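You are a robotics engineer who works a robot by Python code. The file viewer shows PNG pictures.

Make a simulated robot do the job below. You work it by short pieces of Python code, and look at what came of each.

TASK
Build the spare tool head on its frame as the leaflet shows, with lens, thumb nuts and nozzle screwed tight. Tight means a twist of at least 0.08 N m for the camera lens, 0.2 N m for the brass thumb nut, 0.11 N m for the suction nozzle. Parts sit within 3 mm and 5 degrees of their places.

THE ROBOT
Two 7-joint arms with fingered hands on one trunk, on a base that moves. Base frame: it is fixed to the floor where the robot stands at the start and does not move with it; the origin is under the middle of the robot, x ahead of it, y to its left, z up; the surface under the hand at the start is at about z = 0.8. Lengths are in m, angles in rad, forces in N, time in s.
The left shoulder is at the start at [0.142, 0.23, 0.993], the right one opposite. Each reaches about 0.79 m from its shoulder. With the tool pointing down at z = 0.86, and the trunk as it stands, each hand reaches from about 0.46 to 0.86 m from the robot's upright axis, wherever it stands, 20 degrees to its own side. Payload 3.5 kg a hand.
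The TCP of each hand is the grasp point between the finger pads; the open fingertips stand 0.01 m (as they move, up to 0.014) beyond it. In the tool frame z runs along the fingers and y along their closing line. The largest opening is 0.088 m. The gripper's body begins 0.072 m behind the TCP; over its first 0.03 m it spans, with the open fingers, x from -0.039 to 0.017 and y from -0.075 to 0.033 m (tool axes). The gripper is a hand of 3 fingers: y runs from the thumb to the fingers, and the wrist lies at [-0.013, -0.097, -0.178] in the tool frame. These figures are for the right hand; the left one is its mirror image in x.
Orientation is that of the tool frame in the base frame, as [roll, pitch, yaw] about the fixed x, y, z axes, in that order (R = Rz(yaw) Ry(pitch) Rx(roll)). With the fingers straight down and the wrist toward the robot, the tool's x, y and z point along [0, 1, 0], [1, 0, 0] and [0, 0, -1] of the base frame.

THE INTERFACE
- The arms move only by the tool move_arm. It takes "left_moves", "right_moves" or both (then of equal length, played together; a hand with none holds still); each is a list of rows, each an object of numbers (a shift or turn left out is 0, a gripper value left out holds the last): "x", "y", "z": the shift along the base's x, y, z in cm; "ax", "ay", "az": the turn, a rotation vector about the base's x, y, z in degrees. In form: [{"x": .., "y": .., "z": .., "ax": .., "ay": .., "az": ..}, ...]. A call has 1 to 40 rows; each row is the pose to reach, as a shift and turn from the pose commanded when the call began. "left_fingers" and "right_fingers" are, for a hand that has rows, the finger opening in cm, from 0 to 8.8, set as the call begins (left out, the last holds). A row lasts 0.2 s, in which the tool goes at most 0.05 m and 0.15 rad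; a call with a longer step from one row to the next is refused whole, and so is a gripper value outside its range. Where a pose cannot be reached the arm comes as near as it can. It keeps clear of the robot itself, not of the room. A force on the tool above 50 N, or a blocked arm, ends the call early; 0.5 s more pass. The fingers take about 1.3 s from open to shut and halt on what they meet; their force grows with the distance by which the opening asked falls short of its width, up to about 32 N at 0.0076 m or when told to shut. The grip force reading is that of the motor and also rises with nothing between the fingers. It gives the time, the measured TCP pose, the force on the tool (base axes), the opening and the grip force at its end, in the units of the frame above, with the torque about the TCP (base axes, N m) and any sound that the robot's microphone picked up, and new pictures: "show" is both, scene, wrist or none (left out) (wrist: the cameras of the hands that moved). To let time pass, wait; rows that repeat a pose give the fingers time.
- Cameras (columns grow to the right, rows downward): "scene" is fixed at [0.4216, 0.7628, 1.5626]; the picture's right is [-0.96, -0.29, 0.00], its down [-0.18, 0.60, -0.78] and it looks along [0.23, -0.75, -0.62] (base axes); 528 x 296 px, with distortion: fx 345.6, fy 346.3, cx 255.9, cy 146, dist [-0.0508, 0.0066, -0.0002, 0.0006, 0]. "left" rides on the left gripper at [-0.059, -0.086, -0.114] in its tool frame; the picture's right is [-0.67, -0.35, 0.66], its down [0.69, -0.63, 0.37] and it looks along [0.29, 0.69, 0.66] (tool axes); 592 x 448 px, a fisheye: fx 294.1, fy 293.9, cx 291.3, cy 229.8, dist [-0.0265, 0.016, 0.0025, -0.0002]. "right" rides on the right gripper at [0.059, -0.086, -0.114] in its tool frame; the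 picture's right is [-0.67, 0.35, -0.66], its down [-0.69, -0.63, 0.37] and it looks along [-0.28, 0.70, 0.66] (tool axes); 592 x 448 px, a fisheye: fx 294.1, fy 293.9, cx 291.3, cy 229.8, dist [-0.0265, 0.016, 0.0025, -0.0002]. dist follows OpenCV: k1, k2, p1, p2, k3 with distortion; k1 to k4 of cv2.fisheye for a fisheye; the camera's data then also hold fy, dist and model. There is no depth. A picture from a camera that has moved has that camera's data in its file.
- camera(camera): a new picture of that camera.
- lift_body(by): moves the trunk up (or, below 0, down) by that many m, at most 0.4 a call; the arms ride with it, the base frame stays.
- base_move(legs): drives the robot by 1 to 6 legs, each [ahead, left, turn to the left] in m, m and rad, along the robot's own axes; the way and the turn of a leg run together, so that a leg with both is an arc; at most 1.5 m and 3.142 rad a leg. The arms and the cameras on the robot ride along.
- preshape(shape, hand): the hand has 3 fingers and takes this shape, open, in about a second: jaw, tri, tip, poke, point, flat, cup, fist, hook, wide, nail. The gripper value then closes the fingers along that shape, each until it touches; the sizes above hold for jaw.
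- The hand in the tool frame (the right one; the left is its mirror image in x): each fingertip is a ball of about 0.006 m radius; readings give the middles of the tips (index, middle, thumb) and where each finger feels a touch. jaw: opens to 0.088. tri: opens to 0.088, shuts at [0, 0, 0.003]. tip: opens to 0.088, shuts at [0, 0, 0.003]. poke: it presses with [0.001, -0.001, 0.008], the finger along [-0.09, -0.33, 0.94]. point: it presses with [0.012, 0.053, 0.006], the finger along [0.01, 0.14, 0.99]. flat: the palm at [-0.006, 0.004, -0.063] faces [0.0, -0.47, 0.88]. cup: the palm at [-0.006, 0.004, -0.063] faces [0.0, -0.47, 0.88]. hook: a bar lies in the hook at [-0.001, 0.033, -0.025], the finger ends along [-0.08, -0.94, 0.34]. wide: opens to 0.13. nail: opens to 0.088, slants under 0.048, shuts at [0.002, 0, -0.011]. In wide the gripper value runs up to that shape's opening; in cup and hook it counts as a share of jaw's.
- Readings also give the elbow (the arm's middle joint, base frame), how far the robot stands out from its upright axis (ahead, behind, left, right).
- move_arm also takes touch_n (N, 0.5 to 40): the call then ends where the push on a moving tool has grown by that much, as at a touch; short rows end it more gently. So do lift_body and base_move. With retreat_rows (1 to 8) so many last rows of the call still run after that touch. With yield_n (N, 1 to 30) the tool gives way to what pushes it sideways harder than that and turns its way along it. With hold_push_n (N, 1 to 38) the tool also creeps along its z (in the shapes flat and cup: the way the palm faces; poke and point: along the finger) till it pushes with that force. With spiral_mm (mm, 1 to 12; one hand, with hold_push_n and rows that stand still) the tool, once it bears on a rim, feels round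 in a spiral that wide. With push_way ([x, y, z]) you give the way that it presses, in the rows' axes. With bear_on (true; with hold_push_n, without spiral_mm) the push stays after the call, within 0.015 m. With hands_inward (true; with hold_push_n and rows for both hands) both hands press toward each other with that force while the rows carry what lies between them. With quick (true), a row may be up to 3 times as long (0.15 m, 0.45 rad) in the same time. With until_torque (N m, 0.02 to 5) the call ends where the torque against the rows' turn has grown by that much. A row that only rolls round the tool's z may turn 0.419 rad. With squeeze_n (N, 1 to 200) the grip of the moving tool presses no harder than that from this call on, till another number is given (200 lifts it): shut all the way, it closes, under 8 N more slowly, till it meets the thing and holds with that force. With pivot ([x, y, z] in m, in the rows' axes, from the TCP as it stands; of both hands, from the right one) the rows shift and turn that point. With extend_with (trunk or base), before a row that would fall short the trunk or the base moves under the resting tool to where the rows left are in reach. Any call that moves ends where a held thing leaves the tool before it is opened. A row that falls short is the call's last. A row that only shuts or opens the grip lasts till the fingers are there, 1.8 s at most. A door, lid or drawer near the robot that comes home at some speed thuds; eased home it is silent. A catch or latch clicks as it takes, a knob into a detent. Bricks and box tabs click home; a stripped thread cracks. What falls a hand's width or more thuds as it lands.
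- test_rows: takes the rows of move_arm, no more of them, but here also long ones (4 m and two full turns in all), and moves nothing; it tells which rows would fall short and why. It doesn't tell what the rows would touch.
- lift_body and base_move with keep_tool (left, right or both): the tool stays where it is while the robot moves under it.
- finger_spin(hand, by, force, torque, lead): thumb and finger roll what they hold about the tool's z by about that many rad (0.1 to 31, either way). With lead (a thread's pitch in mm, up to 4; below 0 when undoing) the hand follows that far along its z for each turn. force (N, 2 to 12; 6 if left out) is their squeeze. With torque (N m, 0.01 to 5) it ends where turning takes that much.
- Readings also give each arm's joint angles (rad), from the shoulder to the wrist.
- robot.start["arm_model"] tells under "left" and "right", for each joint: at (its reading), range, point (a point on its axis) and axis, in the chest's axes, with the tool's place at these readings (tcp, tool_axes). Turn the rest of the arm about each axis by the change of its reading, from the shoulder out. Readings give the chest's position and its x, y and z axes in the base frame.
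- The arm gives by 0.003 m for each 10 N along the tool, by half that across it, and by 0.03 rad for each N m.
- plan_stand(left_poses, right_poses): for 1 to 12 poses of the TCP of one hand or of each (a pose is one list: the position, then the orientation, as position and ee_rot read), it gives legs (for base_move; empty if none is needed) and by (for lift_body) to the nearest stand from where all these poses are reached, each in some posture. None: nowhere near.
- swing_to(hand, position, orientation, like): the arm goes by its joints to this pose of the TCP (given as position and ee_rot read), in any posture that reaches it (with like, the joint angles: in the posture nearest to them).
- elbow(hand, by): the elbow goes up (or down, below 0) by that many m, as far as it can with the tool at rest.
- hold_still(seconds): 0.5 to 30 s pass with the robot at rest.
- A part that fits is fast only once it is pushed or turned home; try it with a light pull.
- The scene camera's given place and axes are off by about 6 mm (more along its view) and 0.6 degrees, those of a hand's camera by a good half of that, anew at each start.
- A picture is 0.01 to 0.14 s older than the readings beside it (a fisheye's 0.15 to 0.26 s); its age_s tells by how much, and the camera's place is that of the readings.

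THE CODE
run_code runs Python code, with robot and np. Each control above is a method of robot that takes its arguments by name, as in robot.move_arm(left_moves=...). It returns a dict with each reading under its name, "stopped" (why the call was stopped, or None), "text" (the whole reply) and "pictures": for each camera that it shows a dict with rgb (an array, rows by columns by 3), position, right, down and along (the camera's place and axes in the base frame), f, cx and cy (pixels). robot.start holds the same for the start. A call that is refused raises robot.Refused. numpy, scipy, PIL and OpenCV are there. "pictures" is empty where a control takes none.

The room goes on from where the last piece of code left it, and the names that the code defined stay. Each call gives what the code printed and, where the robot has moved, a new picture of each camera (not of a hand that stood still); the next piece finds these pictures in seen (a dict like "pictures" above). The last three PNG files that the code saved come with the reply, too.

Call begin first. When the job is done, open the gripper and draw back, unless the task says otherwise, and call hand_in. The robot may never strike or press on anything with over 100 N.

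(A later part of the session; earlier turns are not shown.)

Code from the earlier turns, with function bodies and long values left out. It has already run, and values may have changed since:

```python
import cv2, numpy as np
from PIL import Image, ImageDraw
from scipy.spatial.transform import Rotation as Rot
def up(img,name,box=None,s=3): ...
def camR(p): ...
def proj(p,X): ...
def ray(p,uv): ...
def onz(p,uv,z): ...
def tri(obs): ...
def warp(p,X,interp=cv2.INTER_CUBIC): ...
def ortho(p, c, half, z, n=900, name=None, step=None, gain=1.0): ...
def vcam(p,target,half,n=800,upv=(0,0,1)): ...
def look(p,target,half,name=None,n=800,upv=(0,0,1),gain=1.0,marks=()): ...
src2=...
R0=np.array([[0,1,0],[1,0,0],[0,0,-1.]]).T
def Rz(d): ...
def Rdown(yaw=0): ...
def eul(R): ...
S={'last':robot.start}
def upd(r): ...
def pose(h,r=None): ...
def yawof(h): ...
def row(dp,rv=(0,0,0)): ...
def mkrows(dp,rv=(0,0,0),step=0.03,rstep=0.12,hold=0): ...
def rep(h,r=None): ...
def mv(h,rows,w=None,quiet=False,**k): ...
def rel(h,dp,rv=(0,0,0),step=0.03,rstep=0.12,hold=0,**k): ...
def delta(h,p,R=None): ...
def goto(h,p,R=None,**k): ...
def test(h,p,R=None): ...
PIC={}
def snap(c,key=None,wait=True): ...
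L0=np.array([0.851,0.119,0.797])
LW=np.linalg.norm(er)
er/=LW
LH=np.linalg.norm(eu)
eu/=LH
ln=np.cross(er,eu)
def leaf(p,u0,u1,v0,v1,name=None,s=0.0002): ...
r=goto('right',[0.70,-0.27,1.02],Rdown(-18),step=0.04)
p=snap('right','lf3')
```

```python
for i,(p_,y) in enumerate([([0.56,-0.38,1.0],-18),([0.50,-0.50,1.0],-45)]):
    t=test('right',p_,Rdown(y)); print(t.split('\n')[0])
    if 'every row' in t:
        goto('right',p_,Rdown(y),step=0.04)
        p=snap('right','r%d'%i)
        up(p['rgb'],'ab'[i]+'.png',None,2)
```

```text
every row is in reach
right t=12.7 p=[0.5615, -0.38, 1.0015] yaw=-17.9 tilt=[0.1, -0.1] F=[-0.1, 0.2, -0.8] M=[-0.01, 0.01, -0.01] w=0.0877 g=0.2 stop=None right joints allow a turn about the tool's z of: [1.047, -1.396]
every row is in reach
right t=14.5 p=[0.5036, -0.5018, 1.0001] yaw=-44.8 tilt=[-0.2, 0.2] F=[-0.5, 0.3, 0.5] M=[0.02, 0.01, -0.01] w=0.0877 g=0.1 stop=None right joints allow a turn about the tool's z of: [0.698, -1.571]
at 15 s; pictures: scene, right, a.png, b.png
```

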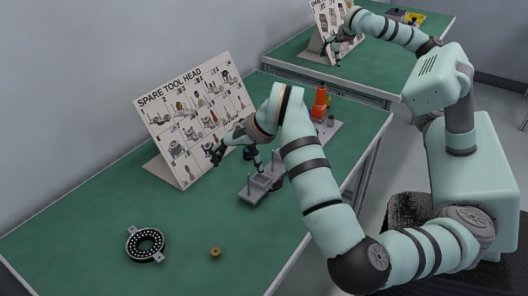

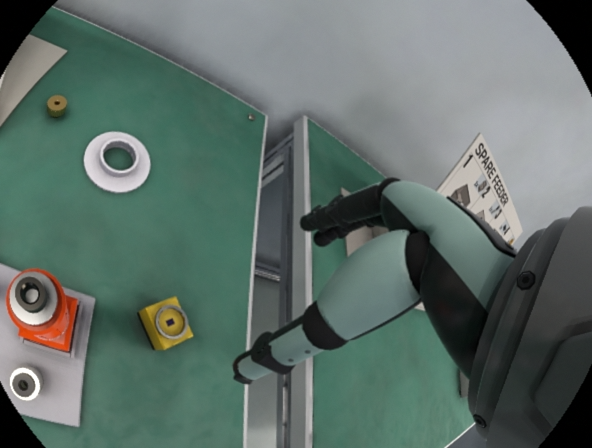

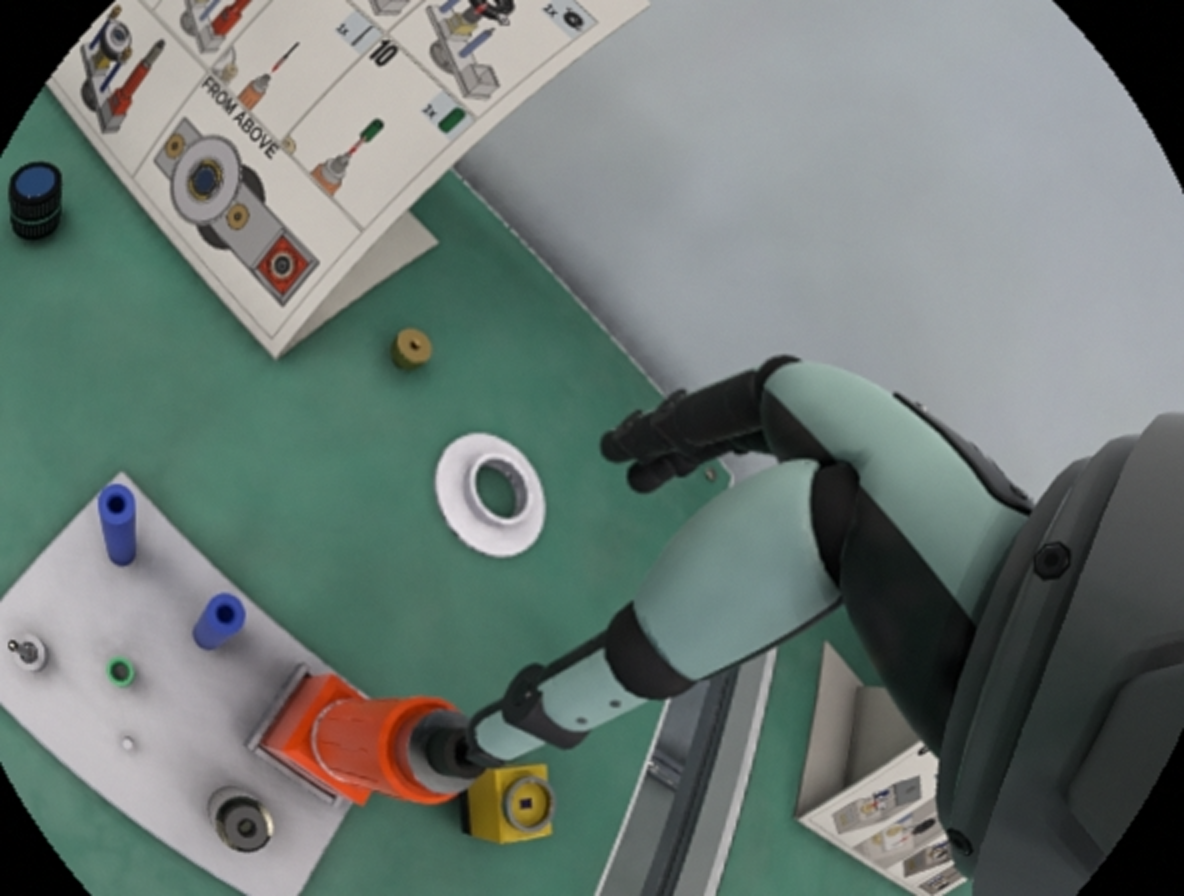

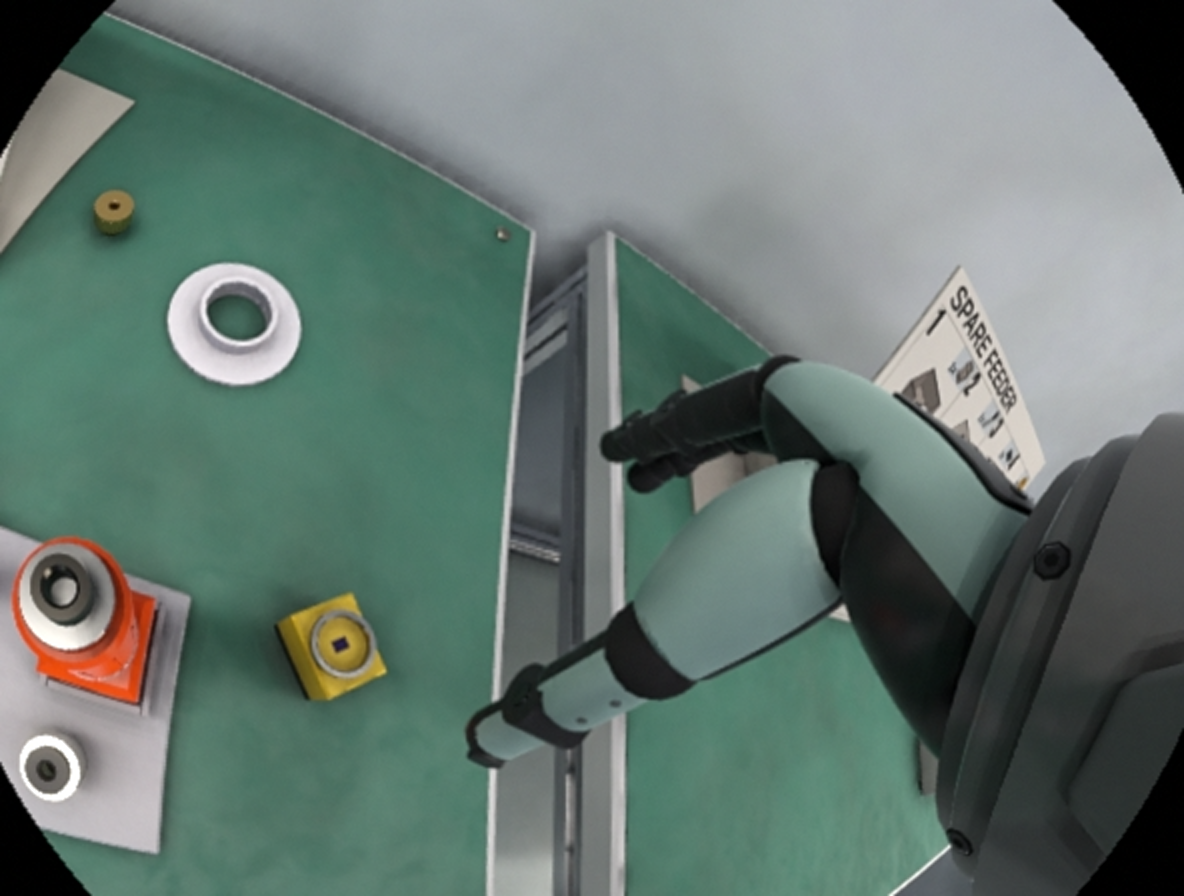

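```python
print('orange',tri([(PIC['r0'],(470/2,748/2)),(PIC['r1'],(60/2,582/2))]))
print('nut',tri([(PIC['r0'],(414/2,346/2)),(PIC['r1'],(114/2,206/2)),(PIC['lf3'],(242,301))]))
print('cam',tri([(PIC['r0'],(526/2,803/2)),(PIC['r1'],(340/2,645/2))]))
print('noz',tri([(PIC['r0'],(247/2,828/2)),(PIC['r1'],(46/2,770/2))]))
goto('right',[0.50,-0.50,1.03],step=0.04)
for i,(p_,y) in enumerate([([0.44,-0.40,1.04],-18),([0.44,-0.32,1.04],15),([0.42,-0.36,1.04],-70)]):
    t=test('right',p_,Rdown(y)); print(t.split('\n')[0])
    if 'every row' in t:
        goto('right',p_,Rdown(y),step=0.04)
        p=snap('right','r%d'%(i+2))
        up(p['rgb'],'abc'[i]+'.png',None,2)
```

```text
orange (array([ 0.5114109 , -0.38031836,  0.97001248]), [[-0.6, 1.5], [0.1, -2.1]])
nut (array([ 0.7648464 , -0.36071965,  0.81575751]), [[0.0, -0.1], [0.0, 0.1], [-0.0, 0.1]])
cam (array([ 0.50099467, -0.49343251,  0.84318555]), [[-0.2, 0.6], [-0.0, -0.8]])
noz (array([ 0.45849285, -0.34928635,  0.85177756]), [[-0.1, 0.4], [-0.0, -0.5]])
right t=15.6 p=[0.4984, -0.5001, 1.029] yaw=-44.8 tilt=[-0.1, 0.3] F=[0.3, -1.1, -0.6] M=[0.0, 0.01, 0.03] w=0.0877 g=0.1 stop=None right joints allow a turn about the tool's z of: [0.524, -1.571]
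every row is in reach
right t=16.9 p=[0.4391, -0.3998, 1.0397] yaw=-18.2 tilt=[0.4, -0.1] F=[-0.2, 0.5, 1.3] M=[0.02, 0.01, -0.05] w=0.0877 g=0.0 stop=None right joints allow a turn about the tool's z of: [0.524, -1.222]
every row is in reach
right t=18.9 p=[0.4398, -0.3209, 1.0424] yaw=15.1 tilt=[-0.2, -0.1] F=[0.0, -0.2, 0.2] M=[0.0, -0.01, 0.01] w=0.0877 g=0.0 stop=None right joints allow a turn about the tool's z of: [1.047, -0.698]
every row is in reach
right t=23.2 p=[0.4217, -0.3577, 1.039] yaw=-70.0 tilt=[0.0, 0.0] F=[-0.8, 0.1, -1.0] M=[-0.01, 0.0, 0.01] w=0.0877 g=0.1 stop=None right joints allow a turn about the tool's z of: [0.175, -1.92]
at 24 s; pictures: scene, right, a.png, b.png, c.png
```

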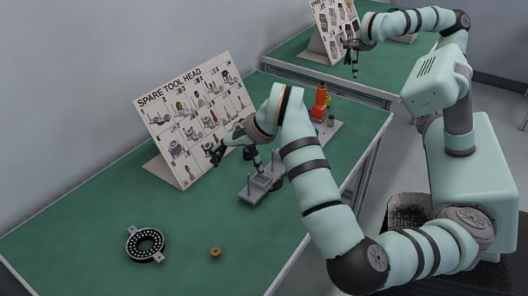

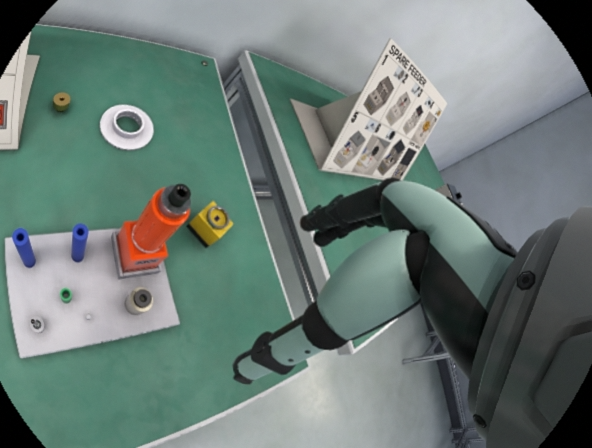

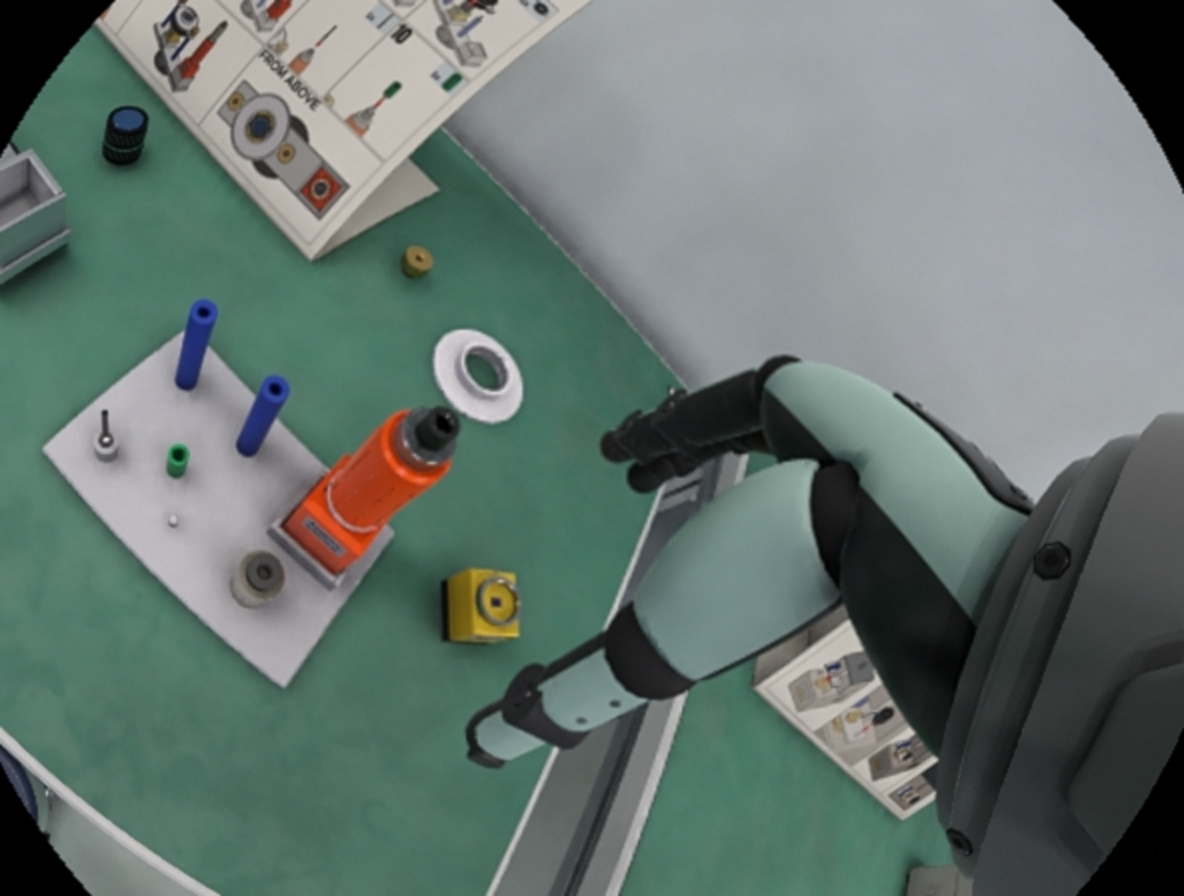

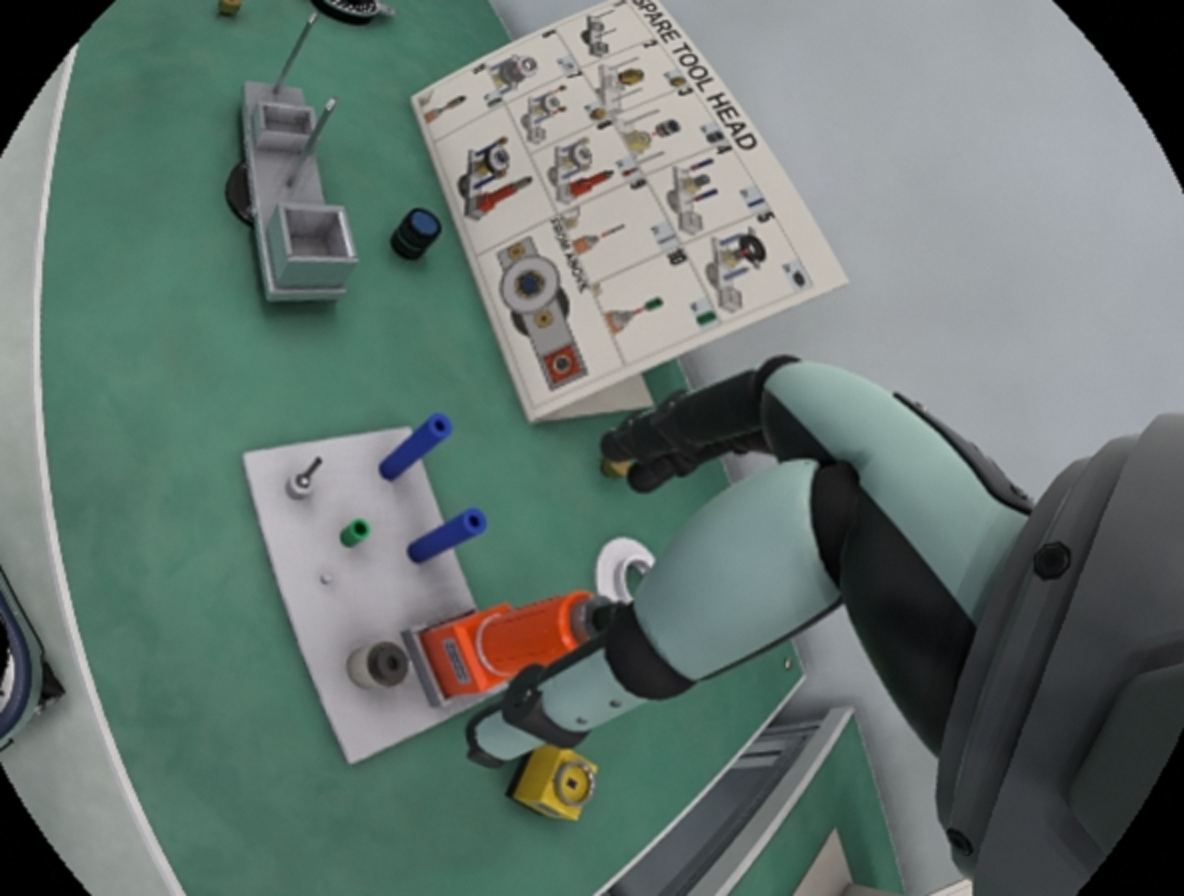

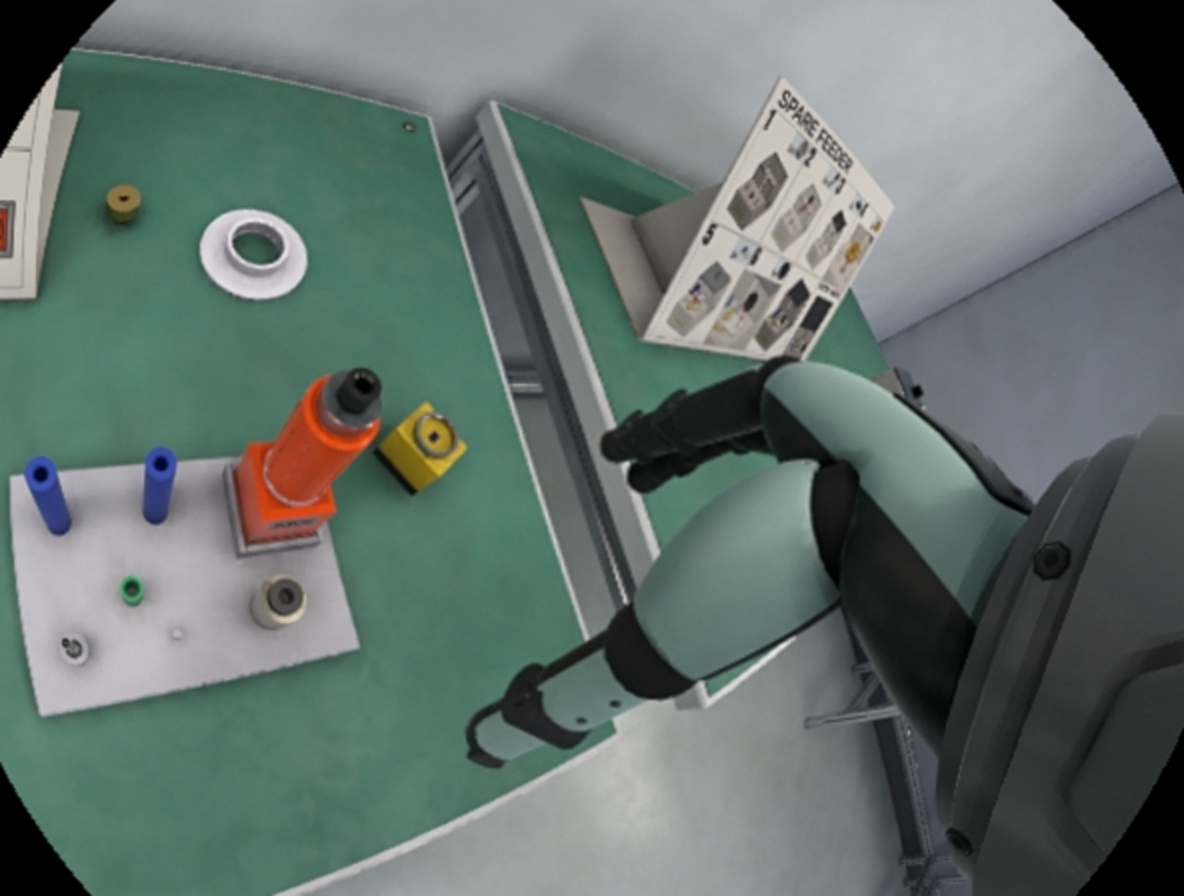

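```python
def Rt(yaw,pitch=0,roll=0):
    # pitch>0: fingers swing back toward the wrist side; roll about the ahead axis
    return Rz(yaw)@Rot.from_euler('xy',[roll,pitch],degrees=True).as_matrix()@R0
CAMT={'right':np.array([0.059,-0.086,-0.114]),'left':np.array([-0.059,-0.086,-0.114])}
def camview(h,p_,R,X):
    p0=robot.start['pictures'][h]; t0,Rr=pose(h,robot.start)
    q=dict(p0); q['position']=np.array(p_)+R@CAMT[h]
    for k in ('right','down','along'): q[k]=R@Rr.T@p0[k]
    return np.round(q['position'],3),np.round(proj(q,X))
X=[0.50,-0.49,0.82]
for p_,R in [([0.60,-0.64,1.03],Rt(0,0,30)),([0.62,-0.60,1.03],Rt(10,10,30)),([0.55,-0.62,1.03],Rt(0,0,25)),([0.62,-0.58,1.03],Rt(-10,25,20)),([0.62,-0.52,1.03],Rt(-20,30,0))]:
    print(camview('right',p_,R,X),test('right',p_,R).split('\n')[0])
```

```text
(array([ 0.514, -0.646,  1.158]), array([ 92., 379.])) right hand would fall short: row 9, 10 (row 9: the arm is stretched; short by 0.012 m and 0.035 rad; no clear posture reaches the last pose from here; it does with the base 0.0 m ahead and -0.2 to the left; with extend_with the robot looks for a place from which the rows are in reach)
(array([ 0.56 , -0.617,  1.171]), array([125., 366.])) right hand would fall short: row 10, 11 (row 10: the arm is stretched; short by 0.028 m and 0.122 rad; no clear posture reaches the last pose from here; it does with the base 0.0 m ahead and -0.2 to the left; with extend_with the robot looks for a place from which the rows are in reach)
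(array([ 0.464, -0.615,  1.158]), array([112., 344.])) right hand would fall short: row 10 (row 10: the arm is stretched; short by 0.009 m and 0.035 rad; no clear posture reaches the last pose from here; it does with the base 0.0 m ahead and -0.1 to the left; it does with the tool turned by [0.0, -0.471, -0.227] rad about the base axes; with extend_with the robot looks for a place from which the rows are in reach)
(array([ 0.599, -0.56 ,  1.182]), array([151., 358.])) right hand would fall short: row 7, 8 (row 7: joint 5 at its end (1 is at the shoulder); short by 0.03 m and 0.105 rad; no clear posture reaches the last pose from here; it does with the base 0.2 m ahead and 0.0 to the left; with extend_with the robot looks for a place from which the rows are in reach)
(array([ 0.624, -0.459,  1.172]), array([162., 335.])) right hand would fall short: row 7, 8 (row 7: joint 2 at its end (1 is at the shoulder); short by 0.015 m and 0.052 rad; no clear posture reaches the last pose from here; it does with the base 0.1 m ahead and 0.0 to the left; it does with the tool turned by [-0.175, -0.489, 0.0] rad about the base axes; with extend_with the robot looks for a place from which the rows are in reach)
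at 24 s; pictures: scene
```

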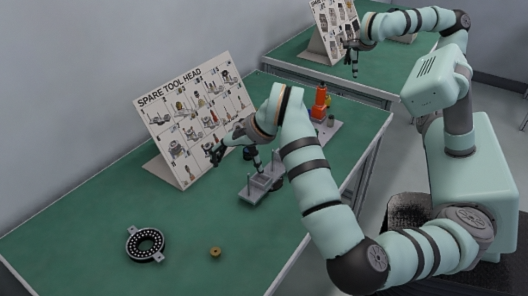

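```python
for p_,R in [([0.50,-0.62,1.0],Rt(-10,0,15)),([0.52,-0.60,0.98],Rt(-10,0,20)),([0.50,-0.62,0.97],Rt(0,0,15)),([0.53,-0.58,0.97],Rt(10,0,20)),([0.53,-0.56,0.97],Rt(20,0,20)),([0.50,-0.56,0.97],Rt(20,0,30))]:
    print(camview('right',p_,R,X),test('right',p_,R).split('\n')[0][:150])
```

```text
(array([ 0.42 , -0.578,  1.125]), array([ 97., 293.])) every row is in reach
(array([ 0.438, -0.569,  1.107]), array([114., 324.])) every row is in reach
(array([ 0.414, -0.593,  1.095]), array([107., 265.])) every row is in reach
(array([ 0.442, -0.579,  1.097]), array([136., 308.])) every row is in reach
(array([ 0.444, -0.574,  1.097]), array([156., 311.])) every row is in reach
(array([ 0.421, -0.595,  1.098]), array([201., 314.])) every row is in reach
at 24 s; pictures: scene
```

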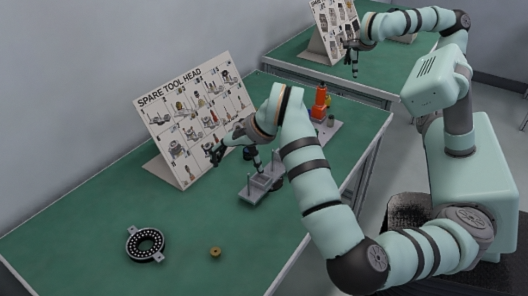

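```python
goto('right',[0.48,-0.56,1.04],Rt(-10,0,0),step=0.04)
goto('right',[0.50,-0.56,0.97],Rt(20,0,30),step=0.03)
p=snap('right','r5')
look(p,[0.50,-0.493,0.825],0.05,'a.png')
look(p,[0.50,-0.35,0.86],0.15,'b.png')
```

```text
right t=26.6 p=[0.4775, -0.5614, 1.0388] yaw=-10.1 tilt=[0.1, -0.1] F=[1.4, 0.4, -0.7] M=[-0.01, -0.01, -0.01] w=0.0877 g=0.1 stop=None right joints allow a turn about the tool's z of: [1.047, -0.698]
right t=28.0 p=[0.4949, -0.5613, 0.9951] yaw=10.2 tilt=[19.7, 5.3] F=[-0.7, 0.0, 0.2] M=[0.01, -0.05, 0.0] w=0.0877 g=0.0 stop=None right hand out of reach, approached as far as the arm can: row 5 (row 5: joint 5 at its end (1 is at the shoulder); short by 0.003 m and 0.035 rad) right joints allow a turn about the tool's z of: [2.094, 0.0]
at 28 s; pictures: scene, right, a.png, b.png
```

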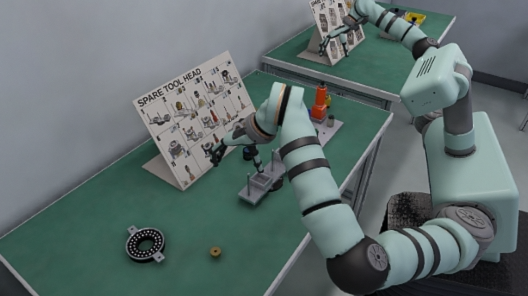

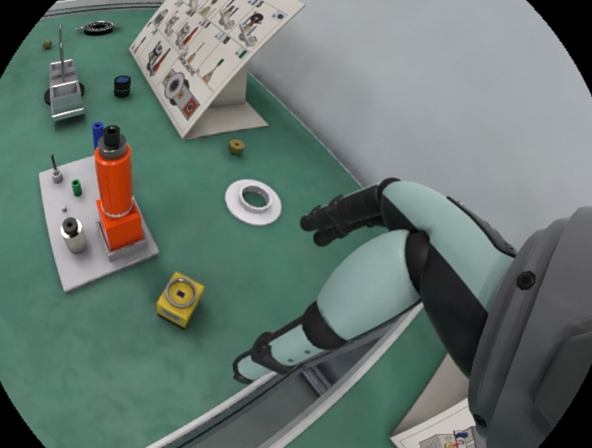

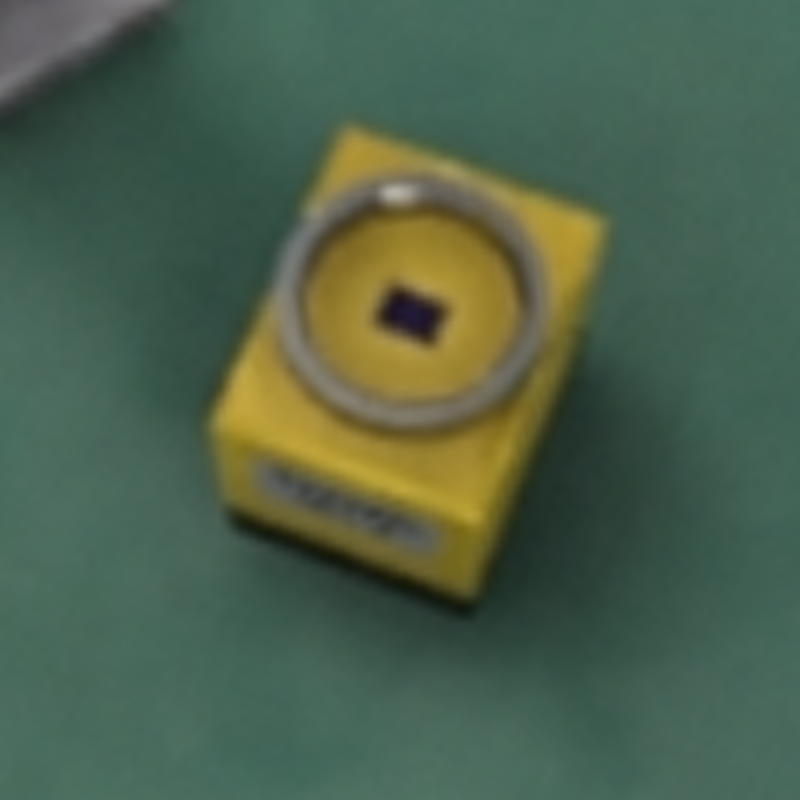

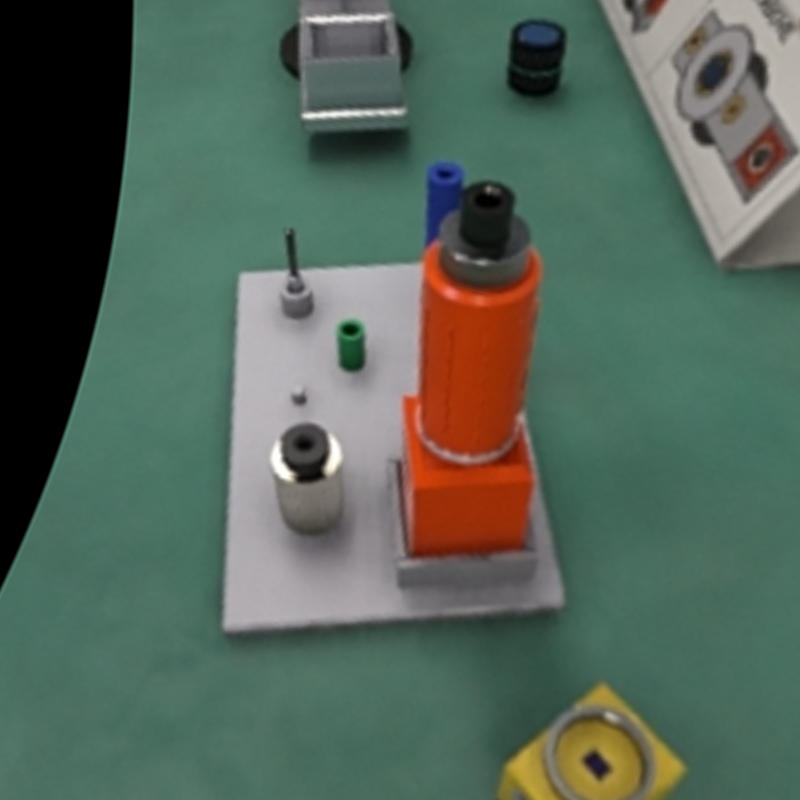

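```python
goto('right',[0.48,-0.56,1.05],Rt(-10,0,0),step=0.04)
goto('right',[0.56,-0.30,1.05],Rt(10,0,0),step=0.04)
snap('right','r6')
goto('left',[0.62,0.30,1.05],Rt(0,0,0),step=0.04)
for i,(p_,R) in enumerate([([0.60,-0.17,1.02],Rt(20)),([0.60,-0.08,1.02],Rt(-5)),([0.63,-0.02,1.02],Rt(45))]):
    t=test('right',p_,R); print(t.split('\n')[0][:150])
    if 'every row' in t:
        goto('right',p_,R,step=0.04)
        p=snap('right','r%d'%(i+7))
        up(p['rgb'],'abc'[i]+'.png',None,2)
```

```text
right t=29.9 p=[0.4801, -0.5607, 1.0516] yaw=-10.2 tilt=[-0.1, -0.1] F=[0.4, 0.1, 0.1] M=[0.0, 0.0, 0.02] w=0.0877 g=0.1 stop=None right joints allow a turn about the tool's z of: [1.047, -0.698]
right t=31.9 p=[0.559, -0.2969, 1.0508] yaw=10.0 tilt=[-0.3, 0.2] F=[0.4, -0.4, -0.1] M=[0.01, -0.03, -0.01] w=0.0877 g=0.1 stop=None right joints allow a turn about the tool's z of: [1.745, -1.047]
left t=34.0 p=[0.6189, 0.2992, 1.049] yaw=-0.1 tilt=[-0.2, 0.4] F=[0.4, 0.7, -0.1] M=[-0.02, -0.01, -0.05] w=0.0877 g=0.0 stop=None left joints allow a turn about the tool's z of: [1.396, -1.571]
every row is in reach
right t=35.8 p=[0.5977, -0.1723, 1.0172] yaw=20.0 tilt=[0.2, -0.3] F=[-0.8, 0.3, -0.7] M=[0.03, 0.02, 0.0] w=0.0877 g=0.1 stop=None right joints allow a turn about the tool's z of: [1.745, -1.222]
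every row is in reach
right t=37.7 p=[0.6007, -0.0802, 1.0209] yaw=-5.2 tilt=[0.3, 0.0] F=[0.5, -0.9, -0.2] M=[0.02, 0.02, -0.01] w=0.0877 g=0.0 stop=None right joints allow a turn about the tool's z of: [1.222, -1.92]
every row is in reach
right t=40.3 p=[0.6278, -0.0185, 1.0198] yaw=45.4 tilt=[-0.3, -0.1] F=[-1.0, -0.1, 0.3] M=[0.01, 0.01, -0.02] w=0.0877 g=0.2 stop=None right joints allow a turn about the tool's z of: [1.92, -1.047]
at 41 s; pictures: scene, right, left, a.png, b.png, c.png
```

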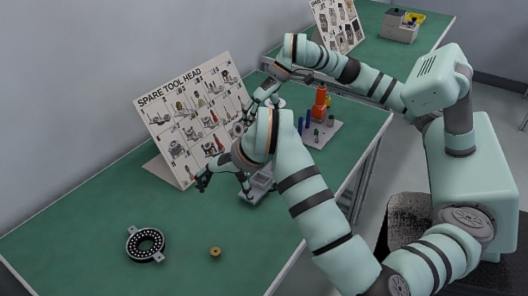

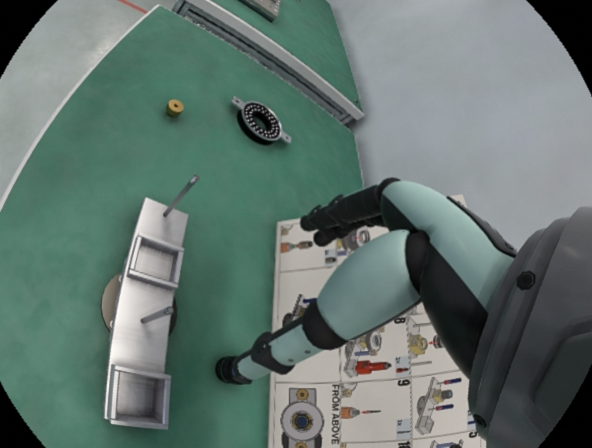

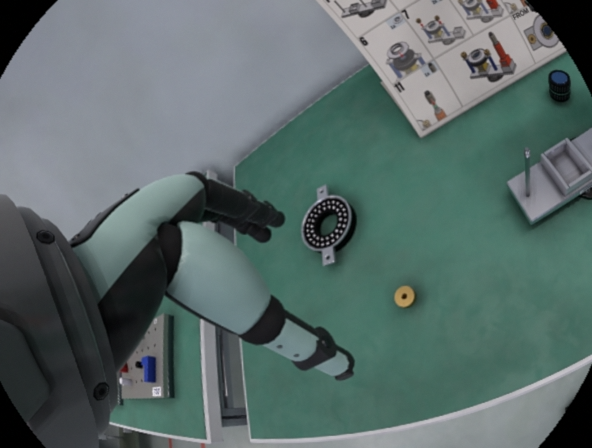

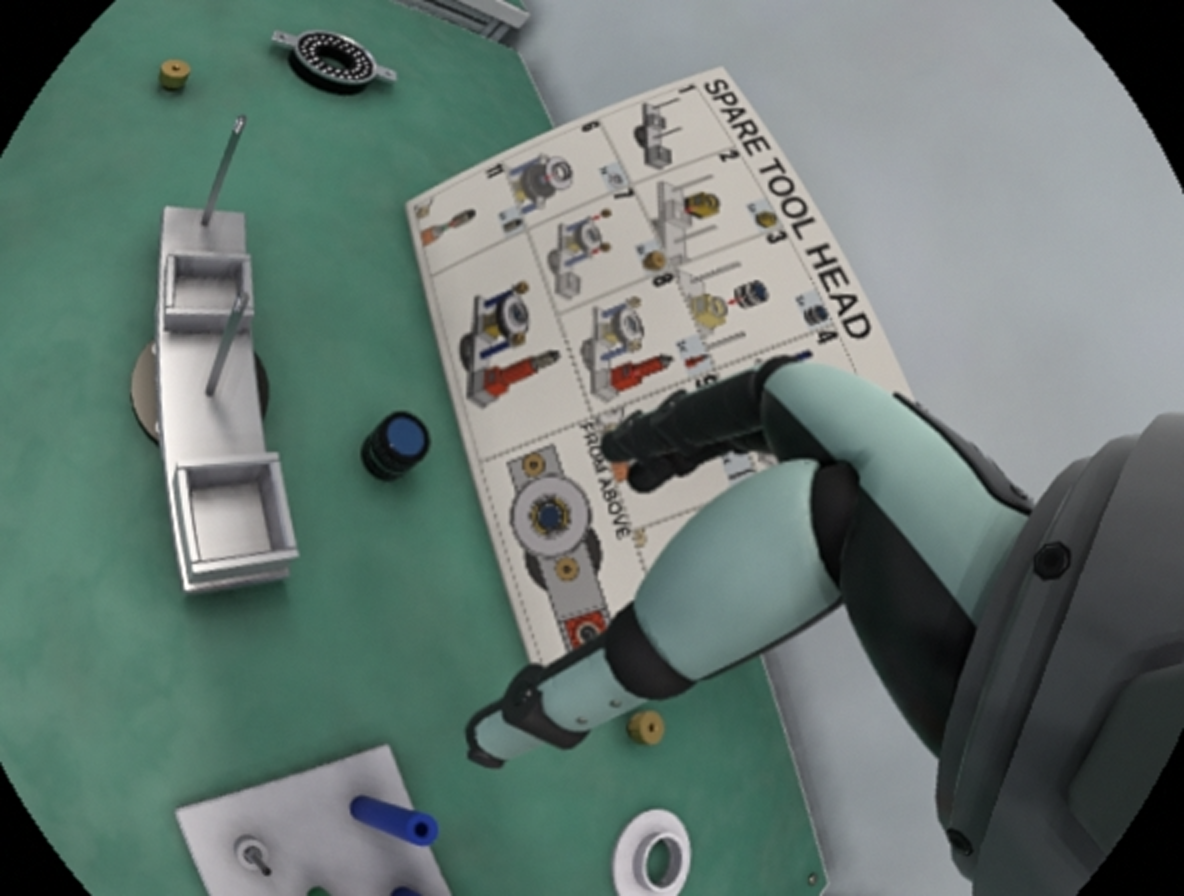

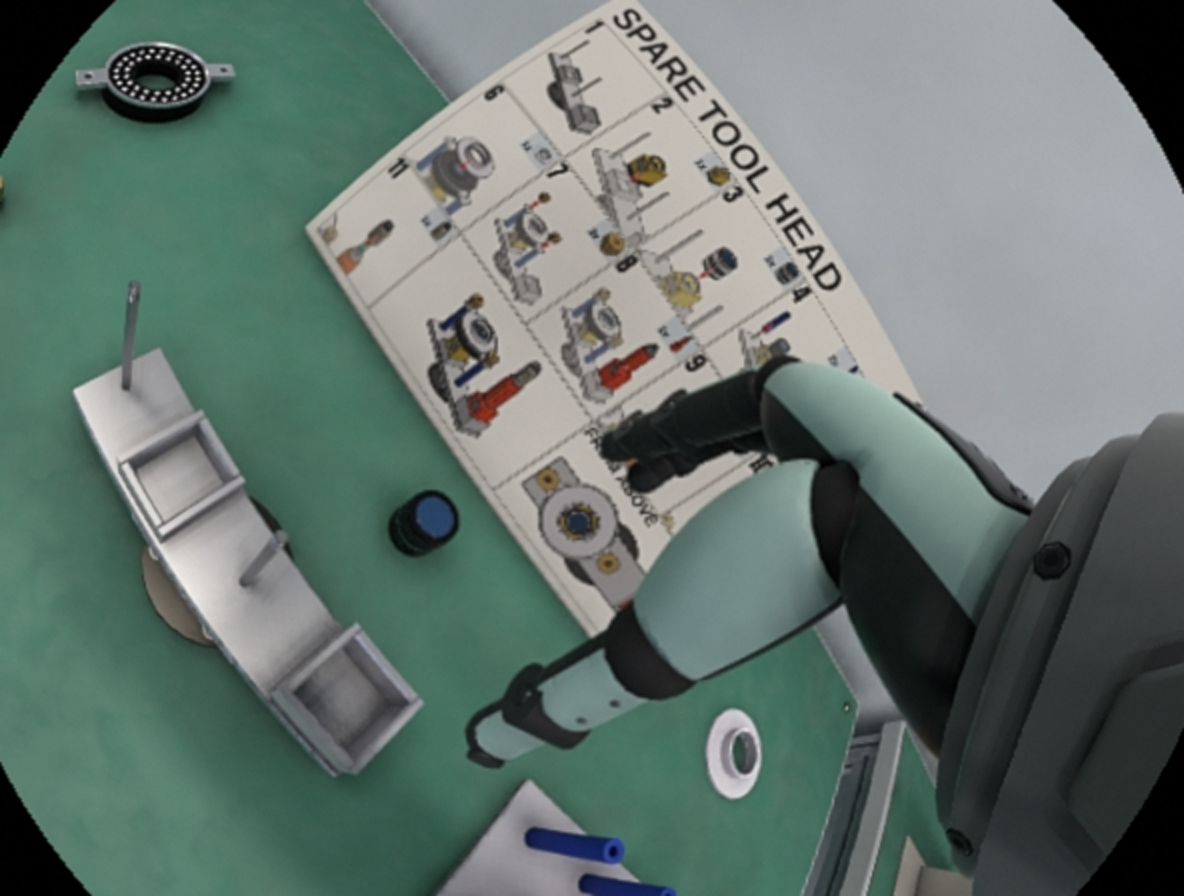

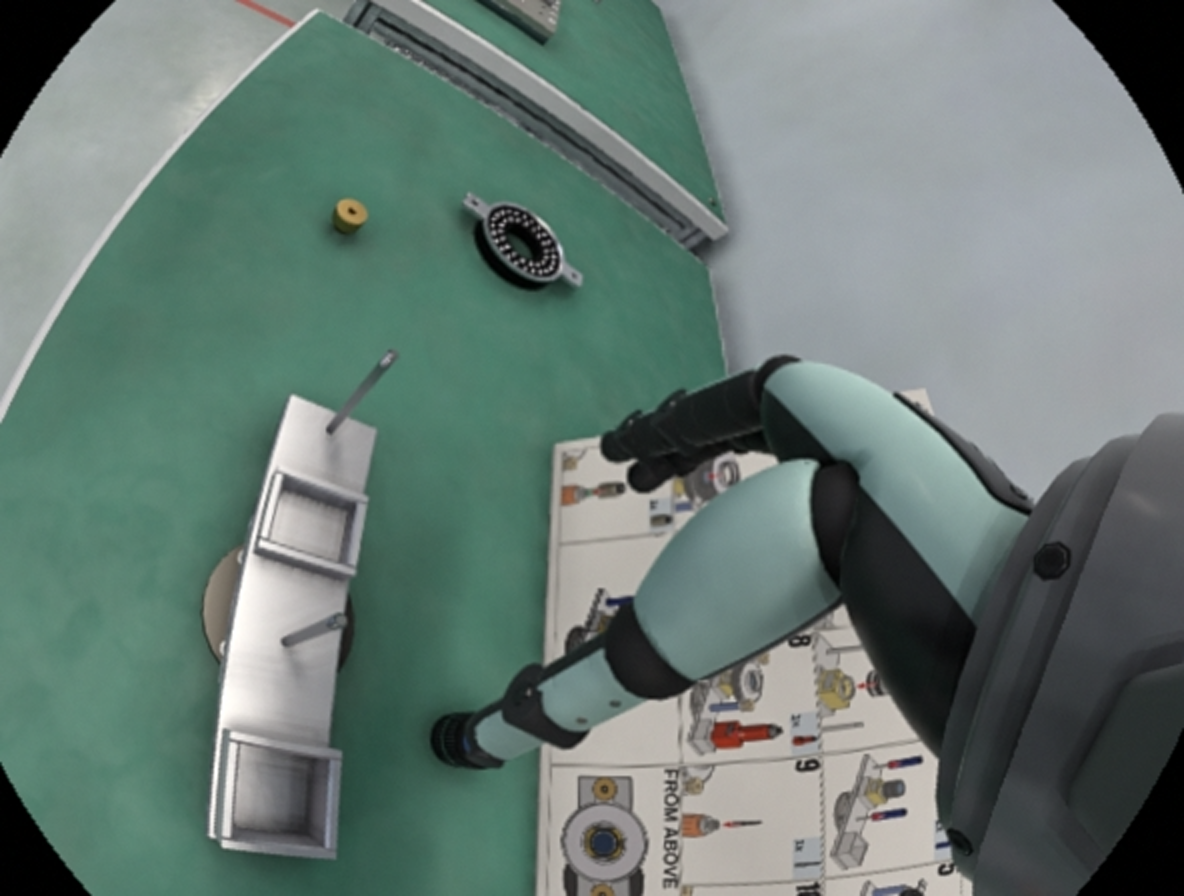

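```python
goto('right',[0.55,-0.30,1.06],Rt(0),step=0.04)
for i,(p_,R) in enumerate([([0.60,0.15,1.03],Rt(-20)),([0.62,0.03,1.03],Rt(-50)),([0.62,0.12,1.03],Rt(10)),([0.72,0.30,0.95],Rt(0,-15,0)),([0.70,0.36,0.95],Rt(-30,0,-15))]):
    t=test('left',p_,R); print(t.split('\n')[0][:150])
    if 'every row' in t:
        goto('left',p_,R,step=0.04)
        p=snap('left','l%d'%(i))
Image.fromarray(np.vstack([np.hstack([PIC['l0']['rgb'],PIC['l1']['rgb']]),np.hstack([PIC['l2']['rgb'],PIC['l3']['rgb']])])).save('a.png')
```

```text
right t=43.6 p=[0.5487, -0.2996, 1.0599] yaw=0.0 tilt=[0.1, 0.0] F=[1.3, -0.5, -1.2] M=[0.01, 0.01, 0.0] w=0.0877 g=0.0 stop=None right joints allow a turn about the tool's z of: [1.396, -1.222]
every row is in reach
left t=44.9 p=[0.601, 0.1502, 1.0284] yaw=-19.5 tilt=[0.1, -0.1] F=[0.5, 0.3, 0.4] M=[-0.02, 0.01, -0.03] w=0.0877 g=0.1 stop=None left joints allow a turn about the tool's z of: [1.396, -1.745]
every row is in reach
left t=46.9 p=[0.6203, 0.0292, 1.0303] yaw=-50.2 tilt=[-0.2, -0.1] F=[0.1, 0.6, 0.1] M=[-0.02, 0.03, 0.02] w=0.0877 g=0.1 stop=None left joints allow a turn about the tool's z of: [1.047, -2.094]
every row is in reach
left t=49.9 p=[0.6207, 0.1207, 1.032] yaw=10.0 tilt=[-0.2, -0.2] F=[0.8, 0.0, -0.7] M=[-0.01, 0.02, -0.01] w=0.0877 g=0.1 stop=None left joints allow a turn about the tool's z of: [1.92, -1.222]
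every row is in reach
left t=52.1 p=[0.7158, 0.3022, 0.9491] yaw=0.1 tilt=[0.0, -15.2] F=[-1.2, 0.5, 0.0] M=[0.01, -0.03, 0.04] w=0.0877 g=0.1 stop=None left joints allow a turn about the tool's z of: [1.571, -1.571]
every row is in reach
left t=54.3 p=[0.7014, 0.3602, 0.9515] yaw=-29.9 tilt=[-13.2, 7.7] F=[-0.3, 0.5, -0.4] M=[-0.04, -0.02, -0.01] w=0.0877 g=0.1 stop=None left joints allow a turn about the tool's z of: [0.175, -1.92]
at 55 s; pictures: scene, right, left, a.png
```

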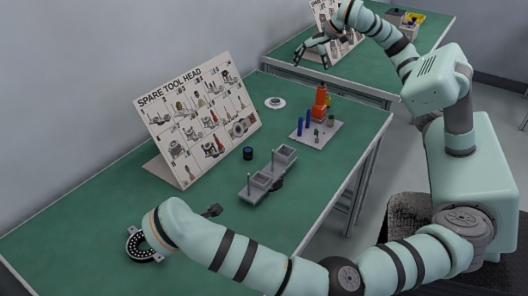

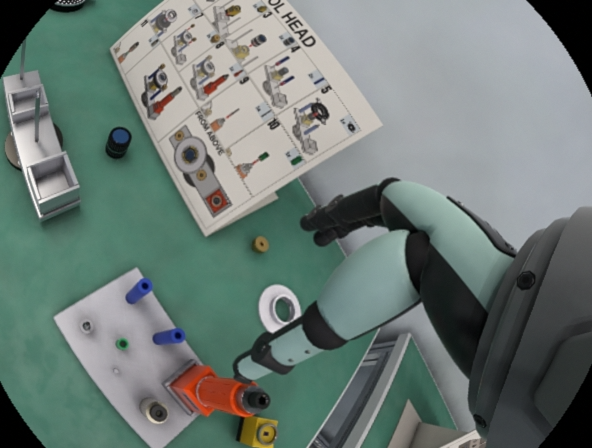

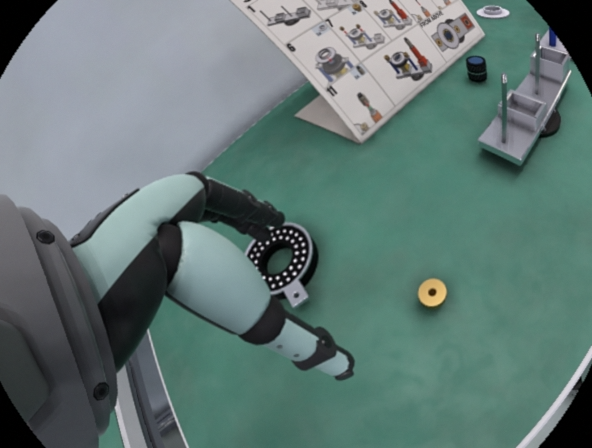

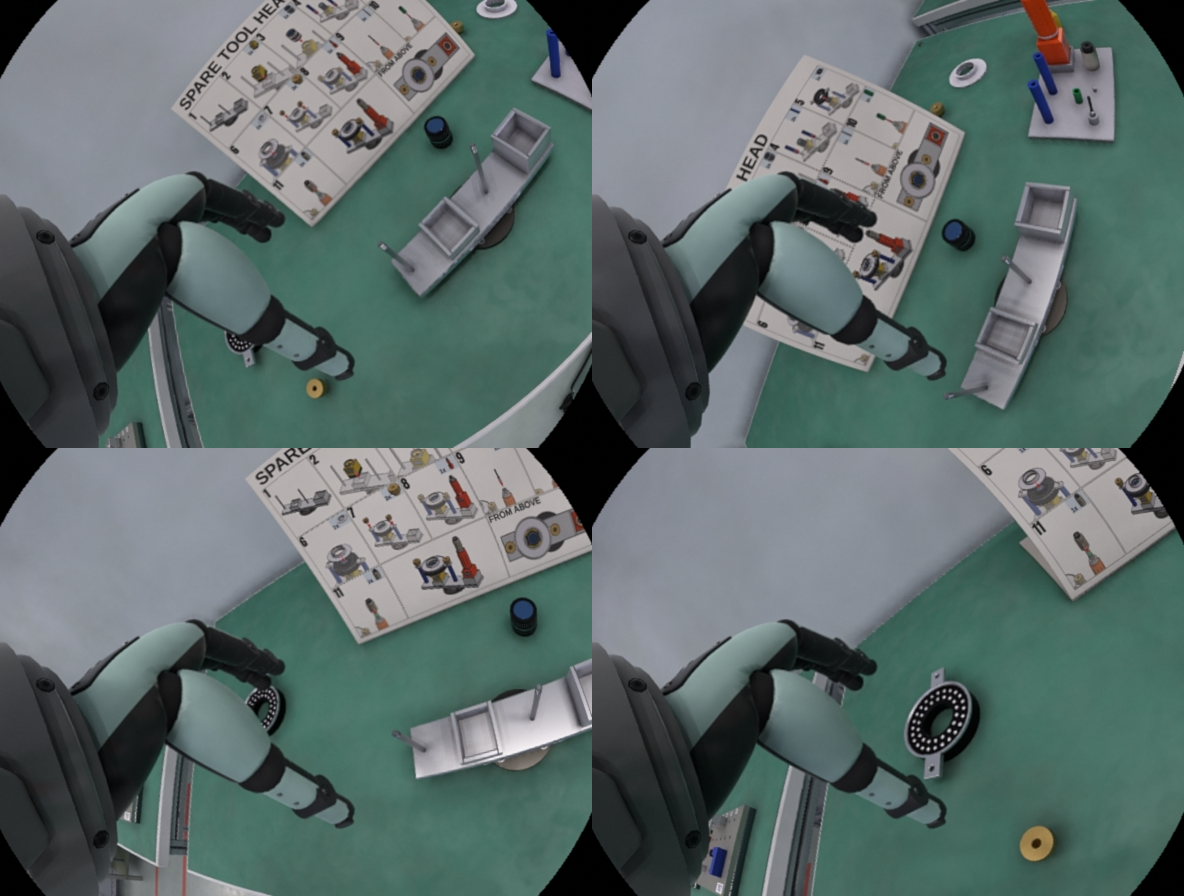

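```python
from scipy.optimize import least_squares
from scipy.sparse import lil_matrix
import time
for h in ('left','right'):
    q=dict(robot.start['pictures'][h]); q['tcp'],q['R']=pose(h,robot.start); PIC[h[0]+'s']=q
HAND={k:('left' if k in('lf1','lf2','ov1','ls','l0','l1','l2','l3','l4') else 'right') for k in PIC}
# given mount in the tool frame
for h in ('left','right'):
    ms=[(PIC[k]['R'].T@(PIC[k]['position']-PIC[k]['tcp'])) for k in PIC if HAND[k]==h]
    print(h,np.mean(ms,0),np.std(ms,0))
print(tri([(PIC['r0'],(117/2,503/2)),(PIC['r2'],(203/2,312/2)),(PIC['r3'],(440/2,426/2)),(PIC['r4'],(41/2,472/2))]))
print(tri([(PIC['r0'],(226/2,613/2)),(PIC['r2'],(275/2,388/2)),(PIC['r3'],(474/2,521/2)),(PIC['r4'],(161/2,463/2))]))
print('green',tri([(PIC['r0'],(120/2,672/2)),(PIC['r2'],(179/2,453/2)),(PIC['r3'],(360/2,528/2)),(PIC['r4'],(131/2,586/2))]))
print('peg',tri([(PIC['r0'],(128/2,744/2)),(PIC['r2'],(173/2,520/2)),(PIC['r3'],(326/2,579/2)),(PIC['r4'],(177/2,633/2))]))
print('lens',tri([(PIC['r0'],(36/2,182/2)),(PIC['r7'],(406/2,436/2)),(PIC['r8'],(435/2,515/2))]))
print('nutL',tri([(PIC['l3'],(1036-592,844-448)),(PIC['l4'],(432,292)),(PIC['l0'],(315,389))]))
print('tab1',tri([(PIC['l3'],(933-592,768-448)),(PIC['l4'],(297,295)),(PIC['r8'],(88/2,77/2))]))
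print('tab2',tri([(PIC['l3'],(938-592,677-448)),(PIC['r9'],(574/2,276/2)),(PIC['r8'],(224/2,71/2))]))
print('rod1',tri([(PIC['r7'],(240/2,119/2)),(PIC['r8'],(134/2,285/2)),(PIC['r9'],(393/2,353/2))]))
print('rod2',tri([(PIC['r7'],(244/2,297/2)),(PIC['r8'],(281/2,536/2)),(PIC['r9'],(341/2,621/2))]))
print('rod1b',tri([(PIC['r7'],(206/2,220/2)),(PIC['r8'],(126/2,385/2)),(PIC['r9'],(332/2,428/2))]))
print('rod2b',tri([(PIC['r7'],(211/2,391/2)),(PIC['r8'],(246/2,581/2)),(PIC['r9'],(287/2,641/2))]))
```

```text
left [-0.05834668 -0.08543559 -0.11388333] [0.00062323 0.00058469 0.00082237]
right [ 0.05892796 -0.08526654 -0.11353186] [0.00065246 0.00064268 0.00045121]
(array([ 0.55736461, -0.25639315,  0.8856246 ]), [[-0.4, 1.4], [-0.3, -0.7], [-0.9, 0.5], [-0.0, -2.2]])
(array([ 0.53851474, -0.31268111,  0.88626168]), [[-0.7, 1.2], [-0.5, -0.3], [-0.7, 0.6], [-0.0, -2.4]])
green (array([ 0.50247299, -0.27862719,  0.83516962]), [[-0.5, 0.3], [-0.8, -0.4], [-0.4, 0.6], [0.3, -1.6]])
peg (array([ 0.47230996, -0.29111645,  0.81620166]), [[-0.6, 0.6], [-0.6, -0.2], [-0.5, 0.4], [0.1, -1.9]])
lens (array([ 0.70130625, -0.08905653,  0.83910716]), [[0.2, -1.0], [-0.2, 0.9], [-0.5, -0.0]])
nutL (array([0.66416413, 0.29708887, 0.82178972]), [[-0.7, -0.6], [0.9, 0.5], [0.0, -0.3]])
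tab1 (array([0.79355497, 0.3539419 , 0.81653832]), [[0.7, -0.9], [-0.7, 0.1], [-0.7, 0.1]])
tab2 (array([0.91069746, 0.30171125, 0.81337513]), [[-0.3, -0.4], [0.1, 0.7], [-0.8, -0.3]])
rod1 (array([0.63987458, 0.10016515, 0.92099086]), [[0.4, -0.4], [-0.3, -1.5], [-1.3, 1.6]])
rod2 (array([ 0.60158735, -0.0183961 ,  0.92211795]), [[-0.4, -0.3], [-0.3, -2.5], [-1.1, 2.4]])
rod1b (array([0.63910686, 0.09824756, 0.83827167]), [[-0.4, -0.3], [0.1, -2.0], [-0.9, 1.7]])
rod2b (array([ 0.60137448, -0.01850639,  0.83657992]), [[-0.5, -0.4], [-0.9, -2.0], [-0.3, 2.5]])
at 55 s; pictures: none, as the robot has not moved
```

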